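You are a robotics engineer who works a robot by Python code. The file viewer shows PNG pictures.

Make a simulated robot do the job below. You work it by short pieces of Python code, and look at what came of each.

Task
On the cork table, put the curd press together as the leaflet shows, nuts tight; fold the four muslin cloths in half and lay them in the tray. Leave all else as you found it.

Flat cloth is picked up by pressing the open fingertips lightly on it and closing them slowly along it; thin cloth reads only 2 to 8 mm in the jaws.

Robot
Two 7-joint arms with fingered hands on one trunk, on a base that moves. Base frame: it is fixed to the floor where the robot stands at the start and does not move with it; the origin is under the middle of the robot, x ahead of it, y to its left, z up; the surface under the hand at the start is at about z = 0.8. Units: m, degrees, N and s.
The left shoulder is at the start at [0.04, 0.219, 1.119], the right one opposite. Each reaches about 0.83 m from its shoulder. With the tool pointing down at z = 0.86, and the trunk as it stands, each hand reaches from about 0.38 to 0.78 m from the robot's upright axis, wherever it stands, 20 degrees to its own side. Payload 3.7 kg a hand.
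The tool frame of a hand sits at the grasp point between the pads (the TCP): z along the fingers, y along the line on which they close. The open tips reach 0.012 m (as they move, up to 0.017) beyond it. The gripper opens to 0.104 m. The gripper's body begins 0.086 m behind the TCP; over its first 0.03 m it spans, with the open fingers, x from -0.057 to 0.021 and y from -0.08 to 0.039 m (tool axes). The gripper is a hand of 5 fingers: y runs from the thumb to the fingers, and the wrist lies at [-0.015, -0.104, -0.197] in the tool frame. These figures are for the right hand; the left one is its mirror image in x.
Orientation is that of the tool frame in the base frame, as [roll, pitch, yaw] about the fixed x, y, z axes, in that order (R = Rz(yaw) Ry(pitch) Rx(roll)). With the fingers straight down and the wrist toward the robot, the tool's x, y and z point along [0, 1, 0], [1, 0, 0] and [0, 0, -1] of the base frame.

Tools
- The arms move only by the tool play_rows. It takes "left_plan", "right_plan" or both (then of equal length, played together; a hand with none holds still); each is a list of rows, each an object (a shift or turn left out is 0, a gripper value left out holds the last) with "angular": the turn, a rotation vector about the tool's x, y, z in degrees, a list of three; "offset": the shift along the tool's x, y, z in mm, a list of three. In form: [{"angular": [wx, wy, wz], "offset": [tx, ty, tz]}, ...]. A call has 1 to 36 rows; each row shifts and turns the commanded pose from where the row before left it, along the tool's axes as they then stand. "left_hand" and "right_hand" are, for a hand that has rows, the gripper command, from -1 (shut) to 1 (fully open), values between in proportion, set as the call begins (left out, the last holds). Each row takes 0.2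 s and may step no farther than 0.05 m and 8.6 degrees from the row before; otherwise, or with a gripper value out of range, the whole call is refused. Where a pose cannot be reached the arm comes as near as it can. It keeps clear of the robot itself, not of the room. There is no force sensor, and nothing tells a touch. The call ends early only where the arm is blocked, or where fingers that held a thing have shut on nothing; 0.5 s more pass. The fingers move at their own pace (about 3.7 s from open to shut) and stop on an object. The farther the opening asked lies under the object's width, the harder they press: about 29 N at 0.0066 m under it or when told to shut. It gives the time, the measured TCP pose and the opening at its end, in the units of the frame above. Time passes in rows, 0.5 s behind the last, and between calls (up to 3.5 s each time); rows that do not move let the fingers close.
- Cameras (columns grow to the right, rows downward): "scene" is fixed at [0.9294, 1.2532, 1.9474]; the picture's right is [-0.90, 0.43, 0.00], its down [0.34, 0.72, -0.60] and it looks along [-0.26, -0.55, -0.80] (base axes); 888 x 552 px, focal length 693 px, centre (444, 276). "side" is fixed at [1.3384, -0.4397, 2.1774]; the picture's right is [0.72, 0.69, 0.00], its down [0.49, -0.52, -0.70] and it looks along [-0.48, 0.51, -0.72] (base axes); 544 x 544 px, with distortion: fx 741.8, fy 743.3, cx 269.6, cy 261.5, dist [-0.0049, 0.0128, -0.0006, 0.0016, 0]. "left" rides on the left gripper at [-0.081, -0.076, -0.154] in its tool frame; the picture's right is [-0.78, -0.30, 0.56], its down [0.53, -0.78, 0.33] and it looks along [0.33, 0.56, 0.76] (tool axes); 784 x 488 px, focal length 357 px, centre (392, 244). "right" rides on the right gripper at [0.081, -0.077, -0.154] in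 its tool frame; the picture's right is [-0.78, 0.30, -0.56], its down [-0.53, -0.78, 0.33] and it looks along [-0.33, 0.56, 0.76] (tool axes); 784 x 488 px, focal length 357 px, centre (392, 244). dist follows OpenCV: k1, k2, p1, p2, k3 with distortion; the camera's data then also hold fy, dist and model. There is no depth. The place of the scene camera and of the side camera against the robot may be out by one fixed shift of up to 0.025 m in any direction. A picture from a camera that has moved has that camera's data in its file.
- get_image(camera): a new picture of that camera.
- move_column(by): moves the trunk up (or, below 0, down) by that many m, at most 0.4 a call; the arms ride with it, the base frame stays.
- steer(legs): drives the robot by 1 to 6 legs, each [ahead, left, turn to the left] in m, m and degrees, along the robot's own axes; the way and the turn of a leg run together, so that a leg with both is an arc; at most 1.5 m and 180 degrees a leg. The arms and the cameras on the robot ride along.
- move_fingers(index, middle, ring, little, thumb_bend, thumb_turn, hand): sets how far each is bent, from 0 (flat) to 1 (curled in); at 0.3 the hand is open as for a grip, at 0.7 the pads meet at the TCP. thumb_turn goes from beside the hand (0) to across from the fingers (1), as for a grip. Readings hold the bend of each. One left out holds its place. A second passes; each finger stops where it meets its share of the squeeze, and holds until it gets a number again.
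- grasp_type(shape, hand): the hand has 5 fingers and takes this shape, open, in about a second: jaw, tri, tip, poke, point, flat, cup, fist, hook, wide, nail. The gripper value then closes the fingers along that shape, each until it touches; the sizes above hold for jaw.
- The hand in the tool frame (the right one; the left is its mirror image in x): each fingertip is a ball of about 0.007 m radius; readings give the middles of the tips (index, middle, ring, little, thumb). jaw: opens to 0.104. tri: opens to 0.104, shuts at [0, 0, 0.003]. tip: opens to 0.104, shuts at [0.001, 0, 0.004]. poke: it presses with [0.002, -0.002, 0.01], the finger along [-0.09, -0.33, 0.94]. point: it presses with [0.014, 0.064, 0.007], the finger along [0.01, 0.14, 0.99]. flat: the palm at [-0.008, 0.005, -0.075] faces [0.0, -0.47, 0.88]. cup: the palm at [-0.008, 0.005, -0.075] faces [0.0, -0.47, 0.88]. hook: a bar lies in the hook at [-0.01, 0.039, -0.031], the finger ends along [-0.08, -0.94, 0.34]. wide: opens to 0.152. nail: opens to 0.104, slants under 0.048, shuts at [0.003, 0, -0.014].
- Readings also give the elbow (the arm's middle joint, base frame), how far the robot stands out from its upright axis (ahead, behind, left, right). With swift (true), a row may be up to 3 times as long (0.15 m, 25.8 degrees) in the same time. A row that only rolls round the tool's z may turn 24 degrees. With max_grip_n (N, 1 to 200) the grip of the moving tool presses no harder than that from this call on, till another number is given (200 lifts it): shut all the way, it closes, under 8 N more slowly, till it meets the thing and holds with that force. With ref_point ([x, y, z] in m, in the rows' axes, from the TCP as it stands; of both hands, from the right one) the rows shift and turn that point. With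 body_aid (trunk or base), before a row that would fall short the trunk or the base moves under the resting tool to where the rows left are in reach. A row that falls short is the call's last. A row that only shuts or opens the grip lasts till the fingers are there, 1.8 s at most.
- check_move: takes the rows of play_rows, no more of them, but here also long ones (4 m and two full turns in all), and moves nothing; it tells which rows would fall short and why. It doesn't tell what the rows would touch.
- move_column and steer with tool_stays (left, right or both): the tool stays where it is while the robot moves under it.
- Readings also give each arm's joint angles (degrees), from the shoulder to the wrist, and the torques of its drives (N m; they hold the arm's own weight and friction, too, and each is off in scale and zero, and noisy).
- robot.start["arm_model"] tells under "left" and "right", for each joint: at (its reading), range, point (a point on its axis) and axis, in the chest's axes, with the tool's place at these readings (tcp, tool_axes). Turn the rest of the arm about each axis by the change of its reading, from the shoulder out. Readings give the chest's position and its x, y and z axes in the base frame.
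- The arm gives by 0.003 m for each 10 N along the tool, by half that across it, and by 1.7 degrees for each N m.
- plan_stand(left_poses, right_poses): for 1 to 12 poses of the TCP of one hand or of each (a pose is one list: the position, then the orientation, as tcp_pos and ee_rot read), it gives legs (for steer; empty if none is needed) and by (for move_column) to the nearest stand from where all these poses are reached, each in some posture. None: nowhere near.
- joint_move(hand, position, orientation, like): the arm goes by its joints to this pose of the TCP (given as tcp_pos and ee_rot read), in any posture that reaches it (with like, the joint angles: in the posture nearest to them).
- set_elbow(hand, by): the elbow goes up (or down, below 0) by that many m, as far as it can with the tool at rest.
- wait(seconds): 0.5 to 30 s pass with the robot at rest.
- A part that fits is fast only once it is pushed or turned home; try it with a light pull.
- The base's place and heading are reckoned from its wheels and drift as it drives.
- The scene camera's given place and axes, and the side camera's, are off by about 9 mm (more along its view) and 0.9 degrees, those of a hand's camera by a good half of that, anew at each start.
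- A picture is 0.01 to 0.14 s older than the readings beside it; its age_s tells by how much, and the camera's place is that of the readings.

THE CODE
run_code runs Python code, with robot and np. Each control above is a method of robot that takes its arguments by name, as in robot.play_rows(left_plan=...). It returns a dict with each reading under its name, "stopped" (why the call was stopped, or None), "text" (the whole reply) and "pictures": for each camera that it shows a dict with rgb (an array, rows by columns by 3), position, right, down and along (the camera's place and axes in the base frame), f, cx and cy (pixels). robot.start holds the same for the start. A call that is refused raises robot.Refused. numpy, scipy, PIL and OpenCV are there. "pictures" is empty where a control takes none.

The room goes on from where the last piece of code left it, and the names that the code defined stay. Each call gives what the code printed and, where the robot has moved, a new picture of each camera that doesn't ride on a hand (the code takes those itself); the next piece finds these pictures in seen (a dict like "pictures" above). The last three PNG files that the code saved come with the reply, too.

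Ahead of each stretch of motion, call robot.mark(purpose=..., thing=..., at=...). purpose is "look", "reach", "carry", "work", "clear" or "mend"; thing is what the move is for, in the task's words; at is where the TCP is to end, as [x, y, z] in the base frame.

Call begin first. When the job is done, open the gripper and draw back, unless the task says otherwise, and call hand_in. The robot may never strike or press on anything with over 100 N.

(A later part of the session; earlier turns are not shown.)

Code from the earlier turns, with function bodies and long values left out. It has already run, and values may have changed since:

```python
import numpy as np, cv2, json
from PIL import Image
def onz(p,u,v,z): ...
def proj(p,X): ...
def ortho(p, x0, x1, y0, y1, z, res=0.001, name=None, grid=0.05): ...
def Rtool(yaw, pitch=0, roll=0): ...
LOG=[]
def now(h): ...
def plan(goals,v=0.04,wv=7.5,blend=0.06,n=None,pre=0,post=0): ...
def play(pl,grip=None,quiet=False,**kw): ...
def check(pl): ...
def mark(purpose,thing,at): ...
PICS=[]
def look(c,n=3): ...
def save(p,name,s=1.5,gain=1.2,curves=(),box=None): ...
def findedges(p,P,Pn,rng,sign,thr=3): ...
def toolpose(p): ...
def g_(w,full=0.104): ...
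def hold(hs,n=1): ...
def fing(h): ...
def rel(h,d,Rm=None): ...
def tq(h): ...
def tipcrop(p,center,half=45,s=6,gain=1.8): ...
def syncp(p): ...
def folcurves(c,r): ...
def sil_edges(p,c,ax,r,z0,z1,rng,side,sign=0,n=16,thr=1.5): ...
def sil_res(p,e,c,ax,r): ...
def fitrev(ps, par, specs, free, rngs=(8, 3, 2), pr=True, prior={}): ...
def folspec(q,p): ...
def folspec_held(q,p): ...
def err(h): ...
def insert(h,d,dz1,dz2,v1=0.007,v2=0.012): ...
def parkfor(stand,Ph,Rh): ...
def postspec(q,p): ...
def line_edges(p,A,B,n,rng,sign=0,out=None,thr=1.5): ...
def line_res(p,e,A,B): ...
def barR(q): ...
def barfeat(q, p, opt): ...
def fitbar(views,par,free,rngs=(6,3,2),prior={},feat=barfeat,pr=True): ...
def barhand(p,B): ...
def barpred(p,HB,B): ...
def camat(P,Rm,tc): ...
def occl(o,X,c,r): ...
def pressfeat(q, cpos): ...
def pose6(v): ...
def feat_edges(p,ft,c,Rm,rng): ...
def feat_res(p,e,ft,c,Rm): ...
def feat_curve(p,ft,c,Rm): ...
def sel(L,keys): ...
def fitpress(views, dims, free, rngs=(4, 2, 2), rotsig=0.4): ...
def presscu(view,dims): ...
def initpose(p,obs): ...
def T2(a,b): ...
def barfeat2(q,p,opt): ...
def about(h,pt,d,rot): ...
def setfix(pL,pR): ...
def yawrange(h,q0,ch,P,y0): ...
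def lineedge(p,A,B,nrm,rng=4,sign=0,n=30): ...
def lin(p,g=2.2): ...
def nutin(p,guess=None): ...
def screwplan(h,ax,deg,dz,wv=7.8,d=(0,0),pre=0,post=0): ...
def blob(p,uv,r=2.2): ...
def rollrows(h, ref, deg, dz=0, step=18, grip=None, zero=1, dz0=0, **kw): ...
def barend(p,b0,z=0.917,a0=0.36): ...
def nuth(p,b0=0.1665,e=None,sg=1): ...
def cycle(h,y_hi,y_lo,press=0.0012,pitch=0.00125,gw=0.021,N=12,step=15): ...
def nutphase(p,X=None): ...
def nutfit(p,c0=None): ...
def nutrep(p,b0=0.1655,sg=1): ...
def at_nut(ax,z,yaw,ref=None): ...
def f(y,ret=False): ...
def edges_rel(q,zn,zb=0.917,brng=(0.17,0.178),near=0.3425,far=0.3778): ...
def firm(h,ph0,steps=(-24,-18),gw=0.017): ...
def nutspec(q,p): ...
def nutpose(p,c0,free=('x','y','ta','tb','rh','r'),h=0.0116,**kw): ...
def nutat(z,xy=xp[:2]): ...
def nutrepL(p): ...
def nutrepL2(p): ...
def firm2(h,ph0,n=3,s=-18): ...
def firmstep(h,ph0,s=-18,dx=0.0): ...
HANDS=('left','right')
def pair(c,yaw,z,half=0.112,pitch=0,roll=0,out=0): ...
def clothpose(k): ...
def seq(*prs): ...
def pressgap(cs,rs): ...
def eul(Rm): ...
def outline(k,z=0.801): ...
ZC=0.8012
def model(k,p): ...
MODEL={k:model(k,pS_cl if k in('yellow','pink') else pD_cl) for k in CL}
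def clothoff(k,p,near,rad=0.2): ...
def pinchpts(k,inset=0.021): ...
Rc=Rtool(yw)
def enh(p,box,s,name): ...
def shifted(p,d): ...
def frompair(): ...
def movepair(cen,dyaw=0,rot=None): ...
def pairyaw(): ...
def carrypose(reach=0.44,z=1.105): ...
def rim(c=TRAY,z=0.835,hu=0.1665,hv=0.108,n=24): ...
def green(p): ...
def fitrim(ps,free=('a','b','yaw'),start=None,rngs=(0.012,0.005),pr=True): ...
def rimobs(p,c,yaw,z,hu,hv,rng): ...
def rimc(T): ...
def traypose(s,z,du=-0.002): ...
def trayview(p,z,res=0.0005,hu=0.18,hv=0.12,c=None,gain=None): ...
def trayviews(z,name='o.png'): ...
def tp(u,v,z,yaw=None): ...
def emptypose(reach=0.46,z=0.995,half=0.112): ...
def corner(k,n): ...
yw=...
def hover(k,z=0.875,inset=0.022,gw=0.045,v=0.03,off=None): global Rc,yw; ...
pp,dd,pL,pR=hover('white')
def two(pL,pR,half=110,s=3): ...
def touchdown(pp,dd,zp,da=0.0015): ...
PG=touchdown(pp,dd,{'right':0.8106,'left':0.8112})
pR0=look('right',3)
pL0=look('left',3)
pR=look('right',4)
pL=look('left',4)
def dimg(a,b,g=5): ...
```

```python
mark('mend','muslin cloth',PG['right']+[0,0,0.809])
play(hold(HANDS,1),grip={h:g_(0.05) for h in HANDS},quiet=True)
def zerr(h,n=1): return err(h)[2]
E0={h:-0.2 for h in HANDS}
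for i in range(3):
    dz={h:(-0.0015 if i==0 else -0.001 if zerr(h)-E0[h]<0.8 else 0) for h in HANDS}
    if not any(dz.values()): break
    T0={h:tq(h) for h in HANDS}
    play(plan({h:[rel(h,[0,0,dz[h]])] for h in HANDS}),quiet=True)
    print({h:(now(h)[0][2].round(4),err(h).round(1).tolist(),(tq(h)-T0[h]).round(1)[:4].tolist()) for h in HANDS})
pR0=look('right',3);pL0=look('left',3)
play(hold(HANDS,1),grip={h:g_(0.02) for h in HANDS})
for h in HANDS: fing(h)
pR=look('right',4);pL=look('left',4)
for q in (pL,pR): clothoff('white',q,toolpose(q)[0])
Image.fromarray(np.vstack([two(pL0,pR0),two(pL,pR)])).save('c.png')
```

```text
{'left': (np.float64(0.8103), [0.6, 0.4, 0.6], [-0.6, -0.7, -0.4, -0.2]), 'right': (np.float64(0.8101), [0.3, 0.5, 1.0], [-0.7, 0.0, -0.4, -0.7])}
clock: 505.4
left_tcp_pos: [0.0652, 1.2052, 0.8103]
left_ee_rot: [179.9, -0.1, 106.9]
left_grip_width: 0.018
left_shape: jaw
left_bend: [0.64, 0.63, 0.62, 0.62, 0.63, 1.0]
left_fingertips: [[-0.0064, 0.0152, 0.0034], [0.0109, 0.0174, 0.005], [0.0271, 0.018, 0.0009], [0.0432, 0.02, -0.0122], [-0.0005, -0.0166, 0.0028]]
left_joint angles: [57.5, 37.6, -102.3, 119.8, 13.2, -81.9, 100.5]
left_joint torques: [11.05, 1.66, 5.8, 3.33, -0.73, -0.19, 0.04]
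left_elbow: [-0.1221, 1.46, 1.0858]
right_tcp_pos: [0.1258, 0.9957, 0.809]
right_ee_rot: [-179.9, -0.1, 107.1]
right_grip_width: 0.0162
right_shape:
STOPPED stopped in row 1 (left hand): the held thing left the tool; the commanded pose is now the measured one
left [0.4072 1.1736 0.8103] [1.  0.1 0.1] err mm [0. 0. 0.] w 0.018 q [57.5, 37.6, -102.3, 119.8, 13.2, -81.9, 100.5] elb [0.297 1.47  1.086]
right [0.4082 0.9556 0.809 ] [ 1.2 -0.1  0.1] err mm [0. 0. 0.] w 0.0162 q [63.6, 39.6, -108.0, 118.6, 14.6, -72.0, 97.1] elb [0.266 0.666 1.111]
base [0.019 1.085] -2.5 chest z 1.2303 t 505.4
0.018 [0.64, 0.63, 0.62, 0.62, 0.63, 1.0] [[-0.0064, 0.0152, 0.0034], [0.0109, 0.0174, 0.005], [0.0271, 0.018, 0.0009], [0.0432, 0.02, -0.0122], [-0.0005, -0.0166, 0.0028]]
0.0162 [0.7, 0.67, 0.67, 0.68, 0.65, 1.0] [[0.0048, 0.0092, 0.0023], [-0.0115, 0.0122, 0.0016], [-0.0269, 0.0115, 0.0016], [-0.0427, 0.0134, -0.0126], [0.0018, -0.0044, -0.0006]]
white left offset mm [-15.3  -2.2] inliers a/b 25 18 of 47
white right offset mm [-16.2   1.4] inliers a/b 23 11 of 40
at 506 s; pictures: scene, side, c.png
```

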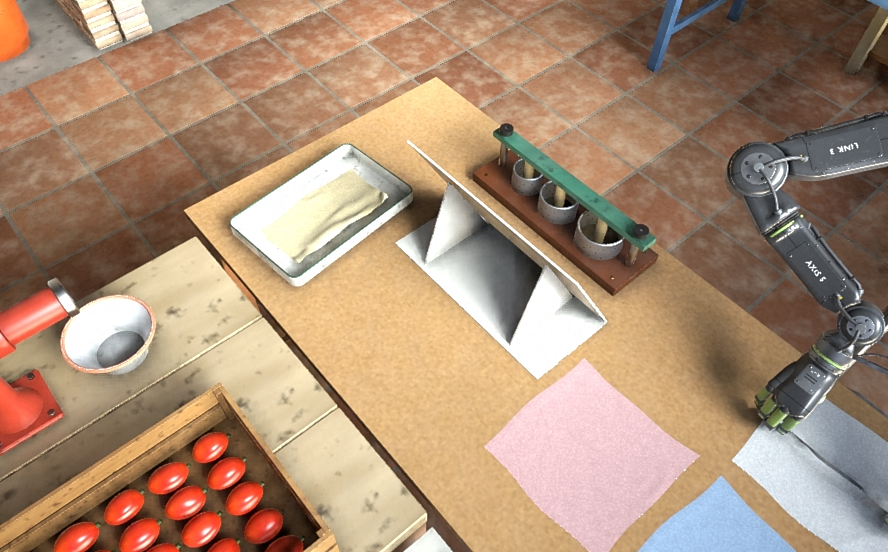

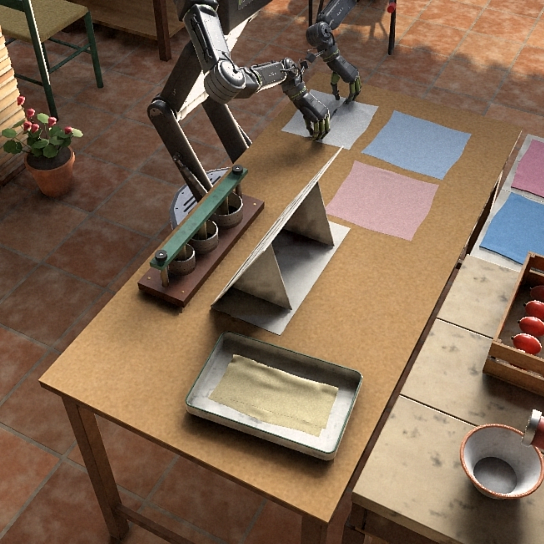

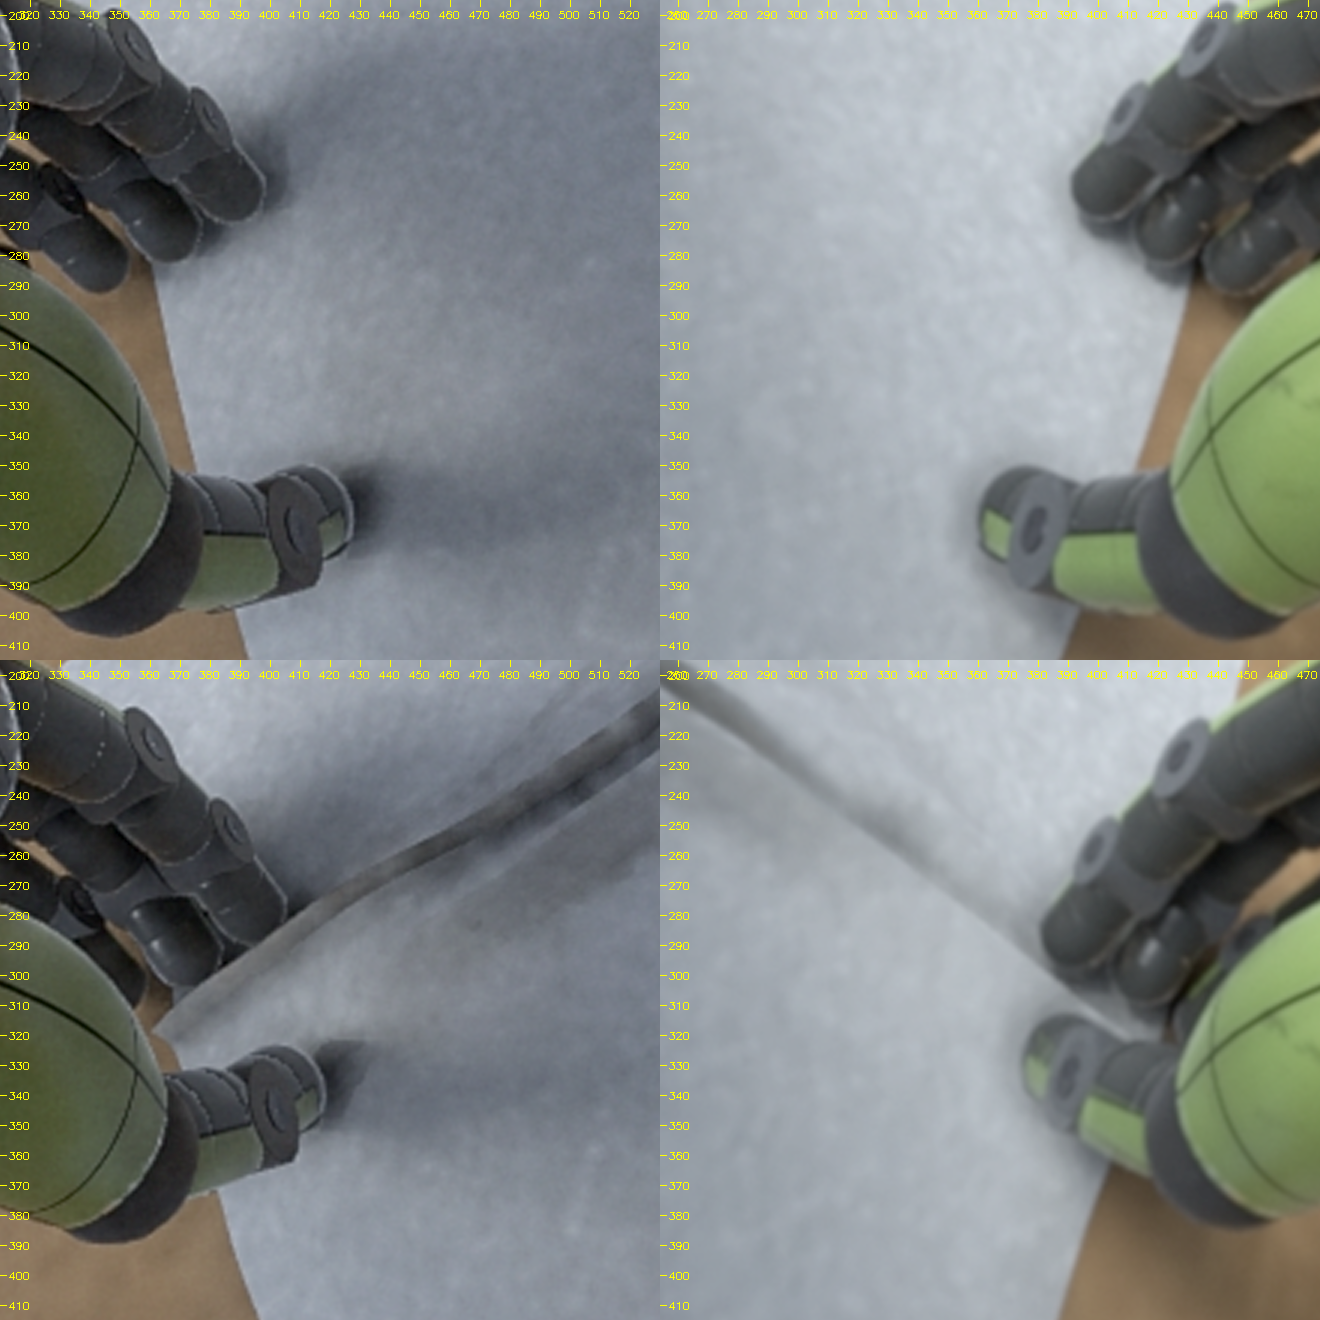

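```python
mark('work','muslin cloth',rel('right',[0,0,0])[0])
play(hold(HANDS,2),grip={h:-1 for h in HANDS},max_grip_n=12,quiet=True)
for h in HANDS: fing(h)
mark('carry','muslin cloth',rel('right',[0,0,0.04])[0])
play(plan({h:[rel(h,[0,0,0.04])] for h in HANDS},v=0.01))
pR=look('right',4);pL=look('left',4)
Image.fromarray(np.hstack([save(pL,None,0.9),save(pR,None,0.9)])).save('c.png')
```

```text
0.0 [0.71, 0.71, 0.72, 0.72, 0.7, 1.0] [[-0.008, 0.001, 0.0036], [0.0107, 0.001, 0.005], [0.0284, -0.0015, 0.0001], [0.0434, 0.0016, -0.0126], [0.0018, -0.002, 0.0026]]
0.0025 [0.71, 0.71, 0.71, 0.71, 0.72, 1.0] [[0.0058, 0.0044, 0.0026], [-0.0111, 0.005, 0.0033], [-0.0271, 0.0021, -0.0004], [-0.0439, 0.0037, -0.0113], [-0.0008, -0.0011, -0.0001]]
clock: 509.8
left_tcp_pos: [0.0655, 1.2043, 0.8476]
left_ee_rot: [179.9, -0.1, 106.9]
left_grip_width: 0.0
left_shape: jaw
left_bend: [0.69, 0.71, 0.71, 0.71, 0.7, 1.0]
left_fingertips: [[-0.0066, 0.0048, 0.0055], [0.0111, 0.0033, 0.0041], [0.0282, 0.0019, 0.0001], [0.0432, 0.0069, -0.0125], [0.0003, -0.0023, 0.0017]]
left_joint angles: [60.3, 38.8, -99.1, 124.9, 17.6, -86.2, 98.5]
left_joint torques: [11.35, 1.69, 5.88, 2.63, -0.6, -0.09, -0.01]
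left_elbow: [-0.119, 1.4659, 1.099]
right_tcp_pos: [0.1264, 0.9957, 0.8465]
right_ee_rot: [180.0, -0.1, 107.0]
right_grip_width: 0.0
right_shape: jaw
STOPPED stopped in row 7 (right hand): the held thing left the tool; the commanded pose is now the measured one
left [0.4073 1.1727 0.8476] [1.  0.1 0.1] err mm [0. 0. 0.] w 0.0 q [60.3, 38.8, -99.1, 124.9, 17.6, -86.2, 98.5] elb [0.301 1.475 1.099]
right [0.4087 0.9554 0.8465] [ 1.1 -0.   0.1] err mm [0. 0. 0.] w 0.0 q [66.8, 41.3, -105.2, 123.7, 19.3, -75.6, 94.9] elb [0.267 0.658 1.127]
base [0.019 1.085] -2.5 chest z 1.2302 t 509.8
at 511 s; pictures: scene, side, c.png
```

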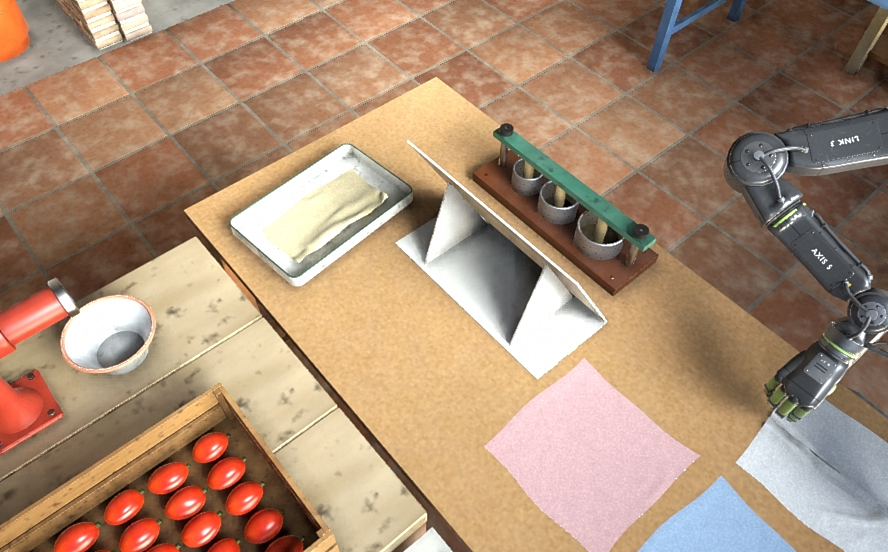

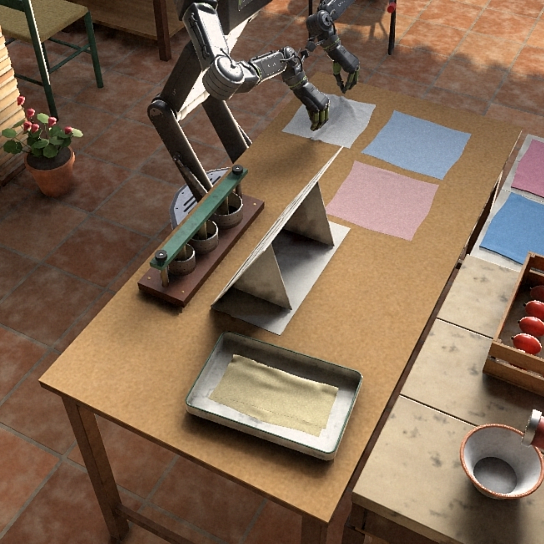

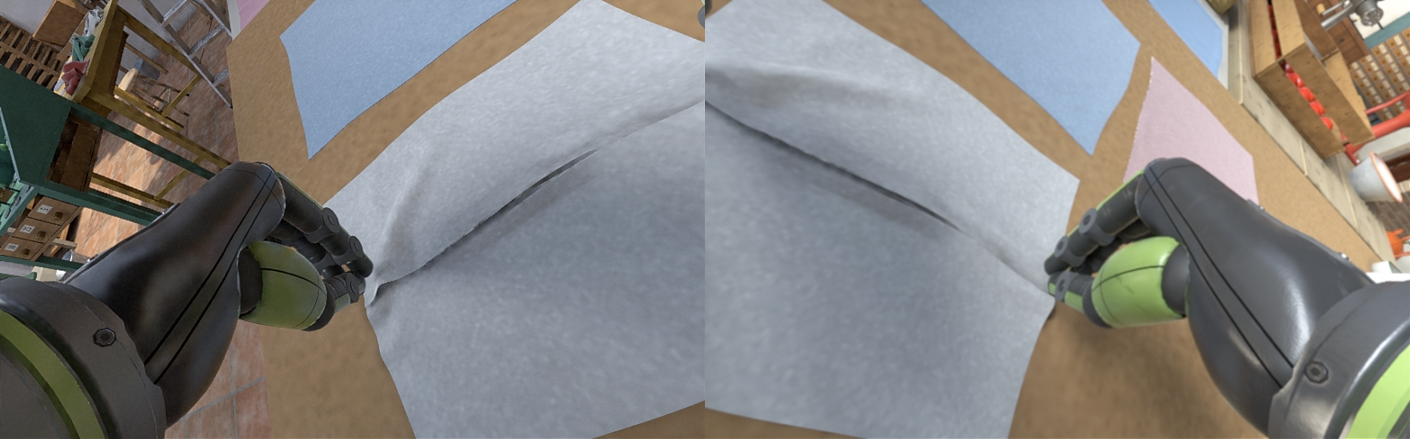

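```python
pS=look('scene',6);pD=look('side',6)
for h in HANDS: fing(h)
Image.fromarray(two(pL,pR,70,5)).save('c.png')
Image.fromarray(np.hstack([tipcrop(pS,(800,440),70,5,1.1),tipcrop(pD,(330,110),50,7,1.4)])).save('c2.png')
```

```text
0.0 [0.69, 0.71, 0.71, 0.71, 0.7, 1.0] [[-0.0066, 0.0048, 0.0055], [0.0111, 0.0033, 0.0041], [0.0282, 0.0019, 0.0001], [0.0432, 0.0069, -0.0125], [0.0003, -0.0023, 0.0017]]
0.0 [0.69, 0.71, 0.71, 0.71, 0.7, 1.0] [[0.0062, 0.0042, 0.0059], [-0.0108, 0.0033, 0.0042], [-0.0275, 0.0043, 0.0002], [-0.0434, 0.0063, -0.0124], [-0.0002, -0.0032, 0.003]]
at 511 s; pictures: c.png, c2.png
```

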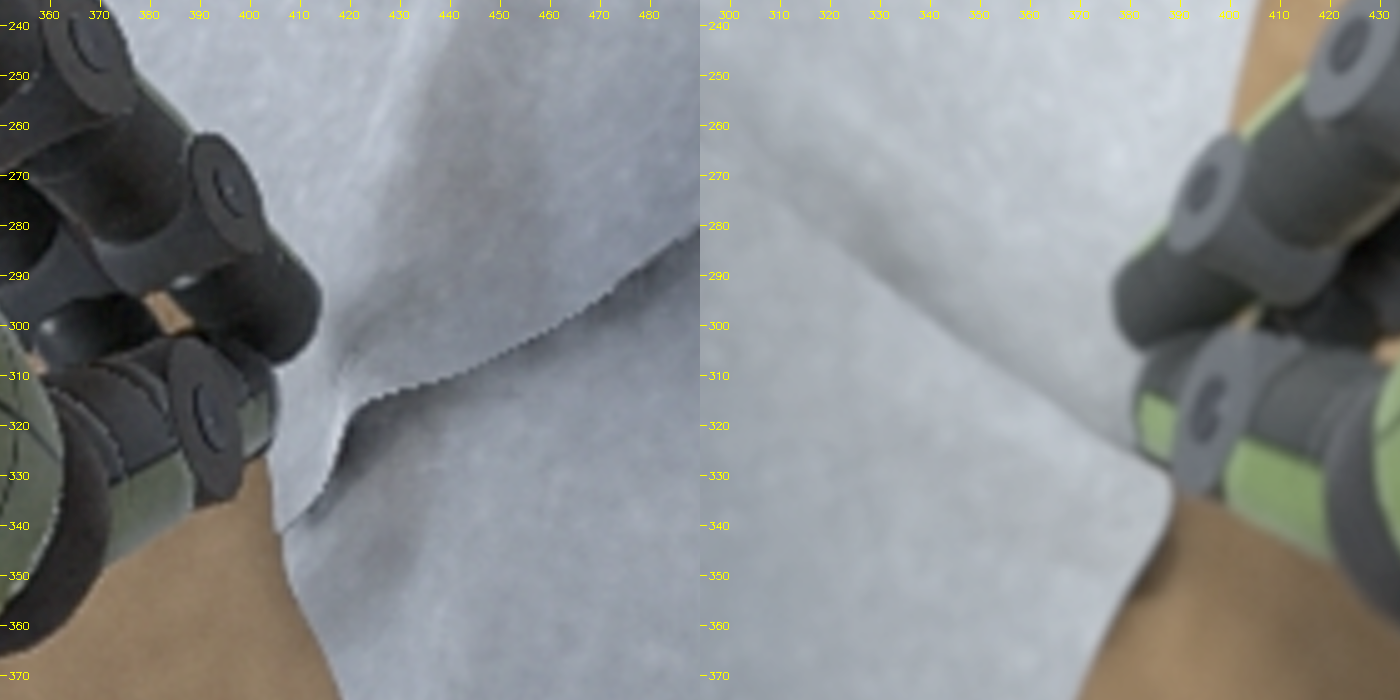

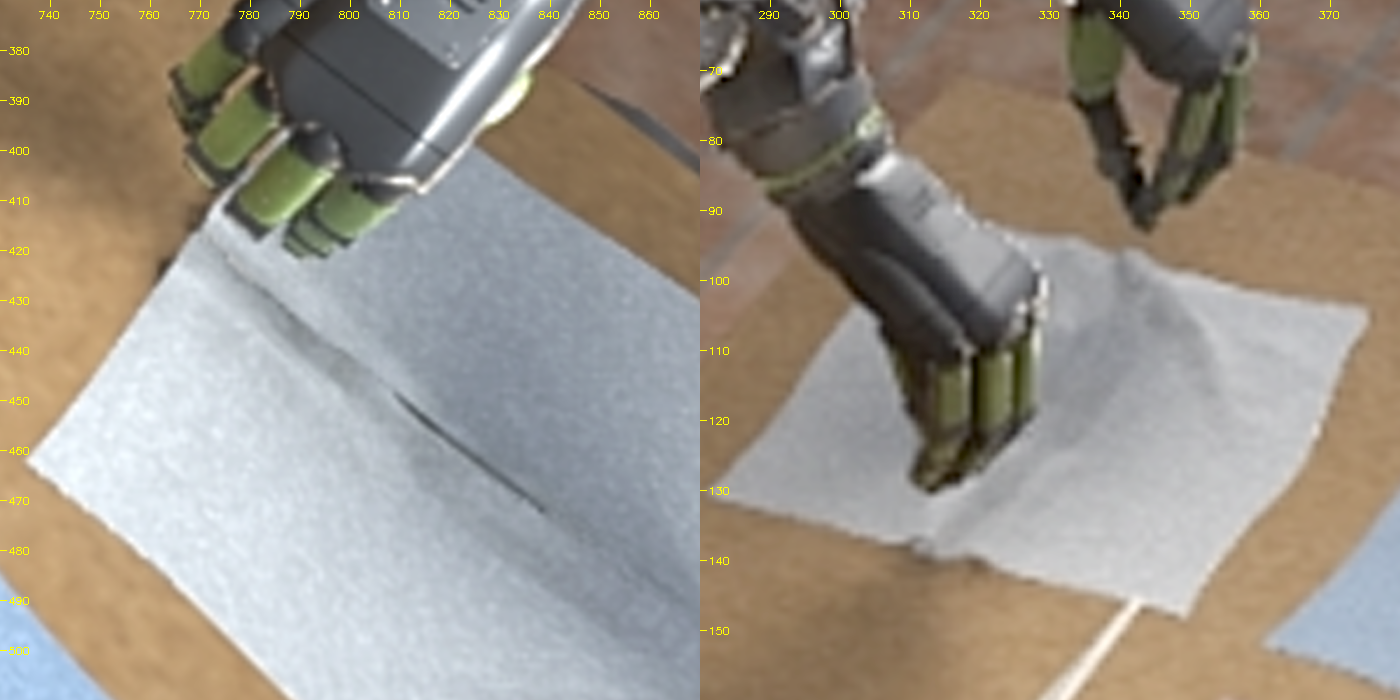

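```python
def edgeshift(k,p,side,rng=0.04,z=ZC):
    # shift (mm, along a) of the near and far edge beside the given side, against the flat model
    e=MODEL[k]; out=[]
    for ed,idx in ((e[0],range(2,9) if side=='right' else range(32,39)),(e[2],range(32,39) if side=='right' else range(2,9))):
        P=ed[list(idx)]; px=np.linalg.norm(proj(p,P[3]+[rng,0,0])-proj(p,P[3])); sg=1 if ed is e[0] else -1
        q,ok=findedges(p,P+[sg*0.01,0,0],P+[sg*0.01+0.001,0,0],px*0.6,0,3)
        out.append(np.median([onz(p,u,v_,z)[0]-X[0] for (u,v_),X in zip(q[ok],P[ok])])*1000 if ok.sum()>2 else np.nan)
    return np.round(out,1)
for s in HANDS: print(s,'side',edgeshift('white',pD,s),'scene',edgeshift('white',pS,s),'hand',edgeshift('white',pL if s=='left' else pR,s),'other',edgeshift('white',pR if s=='left' else pL,s))
a=ortho(pD,0.24,0.60,0.89,1.25,0.801,0.0006);b=ortho(pL,0.24,0.60,0.89,1.25,0.801,0.0006);c_=ortho(pR,0.24,0.60,0.89,1.25,0.801,0.0006)
for im in (a,b,c_):
    for e in MODEL['white']:
        for X in e: cv2.circle(im,(int((1.25-X[1])/0.0006),int((0.60-X[0])/0.0006)),1,(255,0,0),-1)
Image.fromarray(np.hstack([b,a,c_])).save('o.png')
```

```text
left side [ 15.1 -22.2] scene [nan nan] hand [  nan -23.3] other [  nan -25.5]
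right side [ 21.2 -12.2] scene [  8.6 -11.7] hand [  nan -16.5] other [  nan -14.5]
at 511 s; pictures: o.png
```

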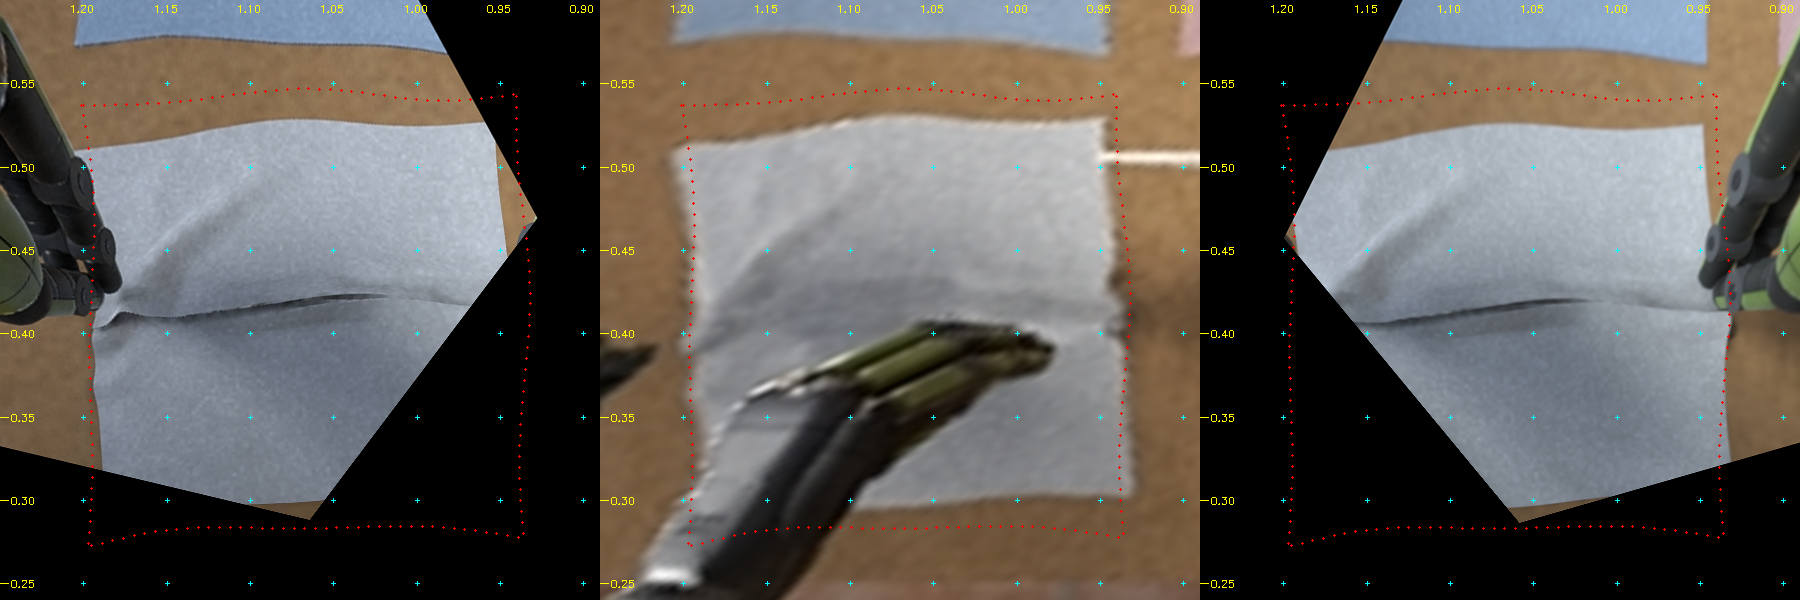

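```python
PG2={'right':PG['right']+[0.0045,0.001,0],'left':PG['left']+[-0.007,-0.002,0]}; ZP={'right':0.8089,'left':0.8095}
mark('mend','muslin cloth',PG2['right']+[0,0,0.809])
play(plan({h:[(PG2[h]+[0,0,0.83],Rc),(PG2[h]+[0,0,ZP[h]],Rc)] for h in HANDS},v=0.009,blend=0.005,pre=1),grip={h:g_(0.058) for h in HANDS},max_grip_n=20)
for h in HANDS: fing(h)
pR0=look('right',3);pL0=look('left',3)
mark('work','muslin cloth',PG2['right']+[0,0,0.809])
play(hold(HANDS,1),grip={h:g_(0.014) for h in HANDS},max_grip_n=20)
for h in HANDS: fing(h)
pR=look('right',4);pL=look('left',4)
Image.fromarray(np.vstack([two(pL0,pR0),two(pL,pR)])).save('c.png')
```

```text
left [0.3996 1.1716 0.8103] [1.  0.2 0.2] err mm [-0.2  0.2  0.8] w 0.0587 q [55.7, 37.5, -101.1, 120.8, 11.9, -83.5, 100.1] elb [0.293 1.469 1.079]
right [0.4125 0.9564 0.8101] [1.1 0.1 0.1] err mm [-0.2 -0.1  1.2] w 0.0598 q [62.5, 39.6, -106.1, 117.9, 14.8, -72.0, 95.6] elb [0.264 0.666 1.108]
base [0.019 1.085] -2.5 chest z 1.2302 t 513.5
0.0587 [0.48, 0.47, 0.48, 0.48, 0.47, 1.0] [[-0.0064, 0.0364, 0.0036], [0.0109, 0.0371, 0.0041], [0.0269, 0.036, 0.0016], [0.0427, 0.0386, -0.012], [-0.0004, -0.0374, 0.003]]
0.0598 [0.47, 0.48, 0.48, 0.48, 0.46, 1.0] [[0.0059, 0.036, 0.0036], [-0.011, 0.036, 0.0042], [-0.0276, 0.0368, 0.0001], [-0.0419, 0.0389, -0.0122], [0.0002, -0.0383, 0.0037]]
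left [0.3993 1.1714 0.8095] [1.  0.1 0.1] err mm [-0.5  0.1  0. ] w 0.009 q [55.6, 37.5, -101.2, 120.7, 12.0, -83.4, 100.1] elb [0.293 1.469 1.079]
right [0.4124 0.9569 0.8098] [ 1.2 -0.   0.2] err mm [-0.3  0.3  0.9] w 0.009 q [62.5, 39.6, -106.1, 117.9, 14.9, -71.9, 95.6] elb [0.264 0.666 1.108]
base [0.019 1.085] -2.5 chest z 1.2302 t 515.4
0.009 [0.71, 0.7, 0.71, 0.7, 0.67, 1.0] [[-0.0058, 0.0065, 0.0023], [0.0113, 0.0093, 0.0035], [0.0267, 0.0064, -0.0006], [0.0427, 0.0073, -0.0122], [-0.0005, -0.0046, 0.001]]
0.009 [0.7, 0.7, 0.7, 0.7, 0.67, 1.0] [[0.0062, 0.008, 0.003], [-0.0104, 0.0088, 0.003], [-0.0268, 0.0062, 0.0007], [-0.0428, 0.0082, -0.0124], [0.0007, -0.0062, 0.0001]]
at 516 s; pictures: scene, side, c.png
```

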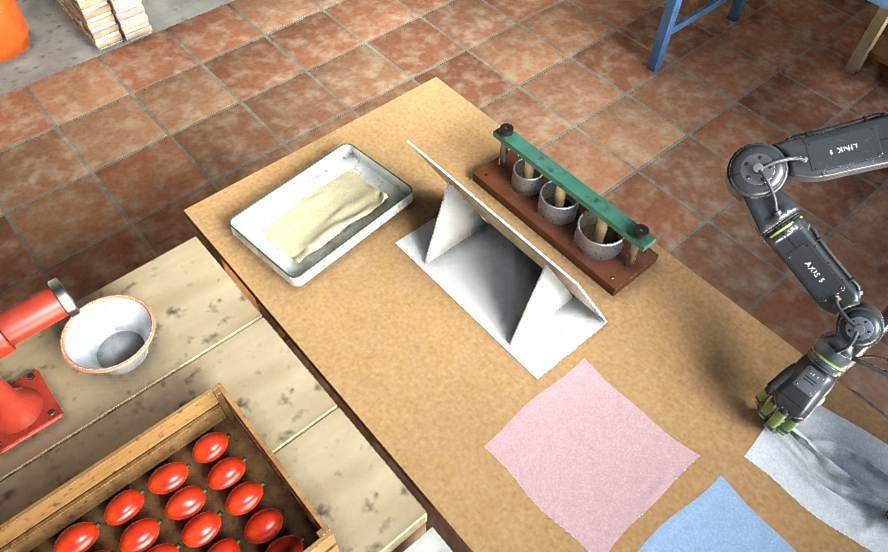

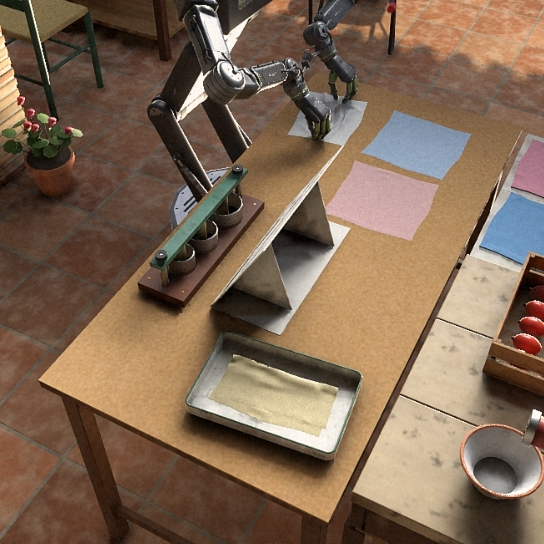

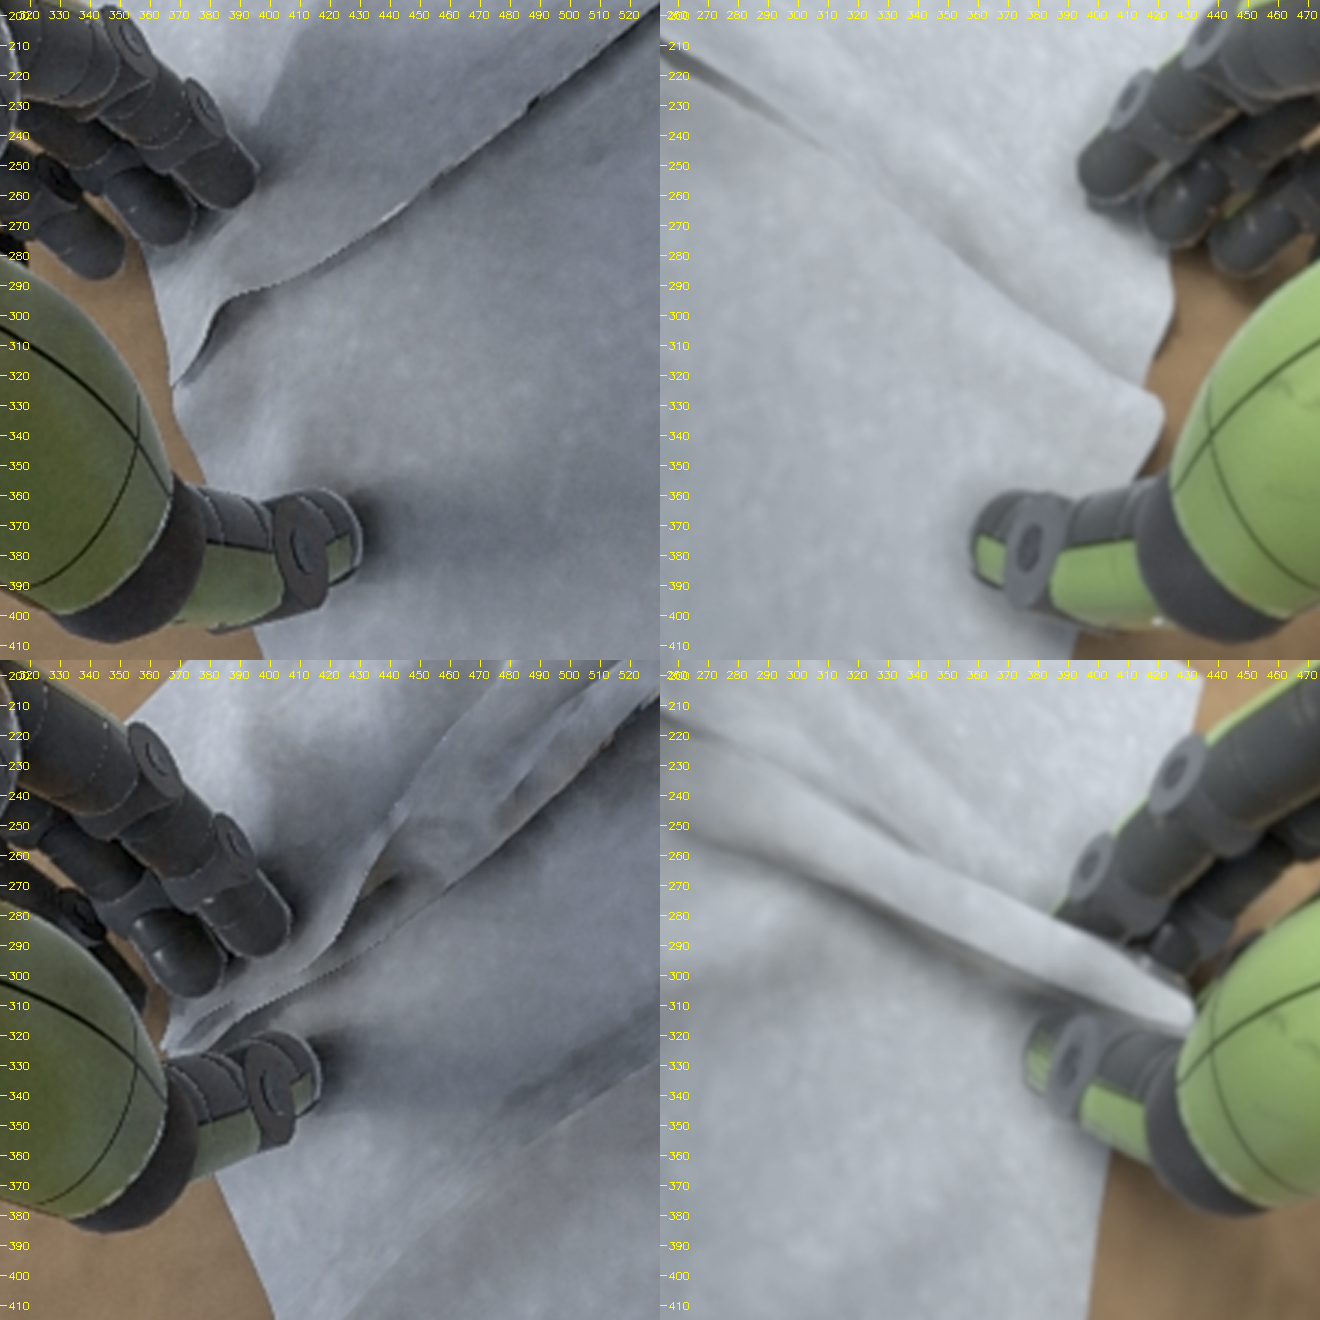

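```python
r=robot.get_image(camera='left'); print({k:r[k] for k in r if 'grip_width' in k or 'fingertips' in k})
play(plan({'left':[rel('left',[0,0,-0.0008])],'right':[rel('right',[0,0,0])]},post=4),grip={h:-1 for h in HANDS},max_grip_n=14)
for h in HANDS: fing(h)
pR=look('right',4);pL=look('left',4)
Image.fromarray(two(pL,pR,70,5)).save('c.png')
```

```text
{}
left [0.4009 1.1717 0.8115] [1.  0.3 0.2] err mm [1.1 0.3 2.8] w 0.0 q [55.8, 37.5, -101.0, 120.7, 12.0, -83.6, 99.9] elb [0.293 1.469 1.079]
right [0.4124 0.9568 0.8099] [ 1.2 -0.   0.1] err mm [-0.3  0.2  1. ] w 0.0032 q [62.6, 39.6, -106.1, 117.8, 15.0, -71.9, 95.6] elb [0.264 0.666 1.108]
base [0.019 1.085] -2.5 chest z 1.2305 t 518.8
0.0 [0.71, 0.71, 0.72, 0.72, 0.7, 1.0] [[-0.0027, -0.0001, 0.0032], [0.0109, 0.0024, 0.0049], [0.028, -0.0002, 0.0003], [0.0423, 0.0011, -0.0119], [0.0029, -0.0079, 0.0038]]
0.0032 [0.7, 0.7, 0.71, 0.71, 0.68, 1.0] [[0.0067, 0.0065, 0.0045], [-0.0115, 0.0064, 0.0031], [-0.0266, 0.002, 0.0014], [-0.0424, 0.0038, -0.0123], [0.0011, -0.0065, 0.002]]
at 519 s; pictures: scene, side, c.png
```

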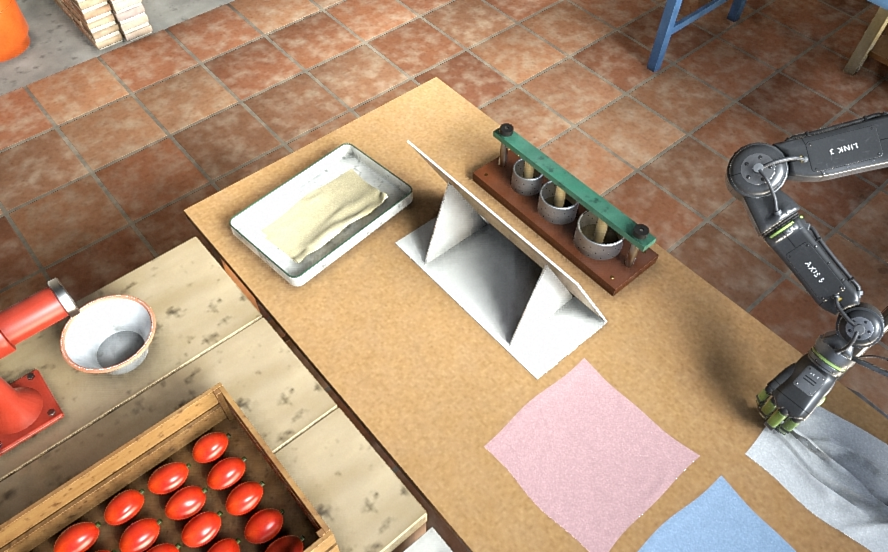

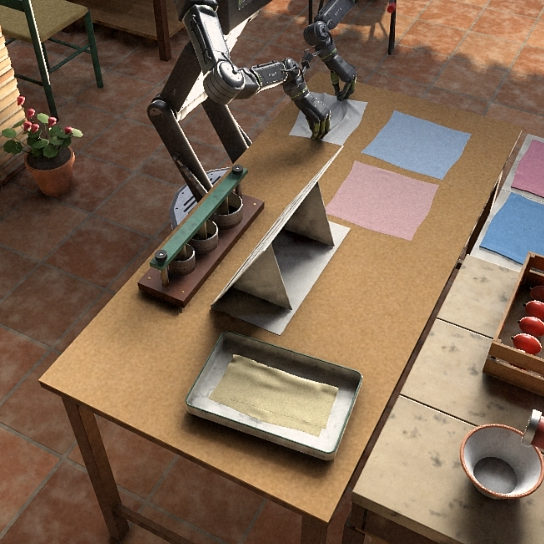

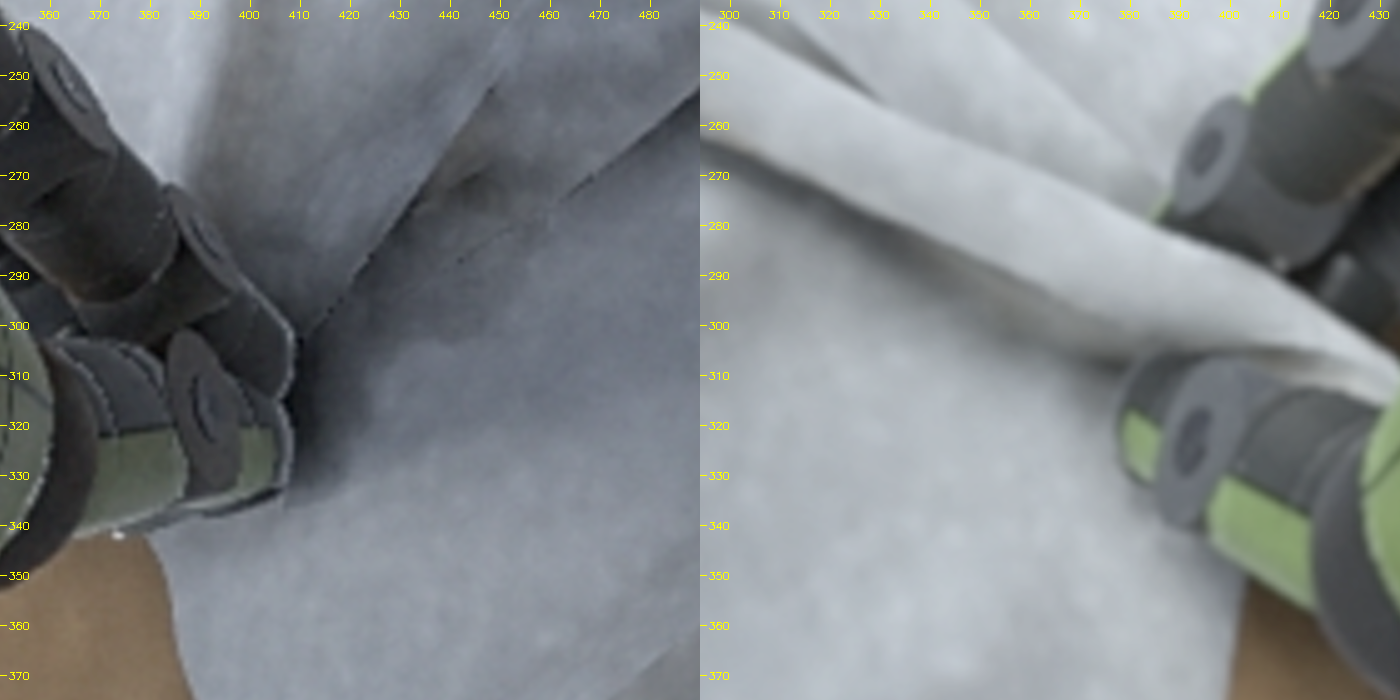

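```python
mark('carry','muslin cloth',rel('right',[0,0,0.03])[0])
play(plan({h:[rel(h,[0,0,0.03])] for h in HANDS},v=0.008))
for h in HANDS: fing(h)
pR=look('right',4);pL=look('left',4);pD=look('side',6)
Image.fromarray(two(pL,pR,100,3.5)).save('c.png')
Image.fromarray(np.hstack([save(pL,None,1.1),tipcrop(pD,(330,108),38,536.8/76,1.4)[:537]]) if False else tipcrop(pD,(330,108),40,10,1.4)).save('c2.png'); save(pL,'l.png',1.3)
```

```text
left [0.3998 1.1717 0.8386] [1.  0.1 0.1] err mm [ 0.   0.3 -0.1] w 0.0 q [58.7, 38.4, -99.8, 124.8, 15.7, -86.5, 99.3] elb [0.299 1.473 1.092]
right [0.4129 0.9561 0.8391] [ 1.2 -0.   0.2] err mm [ 0.2 -0.4  0.2] w 0.0032 q [66.3, 40.8, -105.4, 122.0, 18.8, -74.5, 94.8] elb [0.268 0.661 1.124]
base [0.019 1.085] -2.5 chest z 1.2299 t 520.5
0.0 [0.7, 0.71, 0.71, 0.71, 0.7, 1.0] [[-0.0063, 0.0033, 0.0036], [0.0107, 0.0036, 0.0043], [0.0283, 0.0035, 0.0001], [0.0419, 0.0049, -0.0116], [0.0019, -0.0039, 0.0027]]
0.0032 [0.7, 0.7, 0.71, 0.71, 0.68, 1.0] [[0.0067, 0.0065, 0.0045], [-0.0115, 0.0064, 0.0031], [-0.0266, 0.002, 0.0014], [-0.0424, 0.0038, -0.0123], [0.0011, -0.0065, 0.002]]
at 521 s; pictures: scene, side, c.png, c2.png, l.png
```

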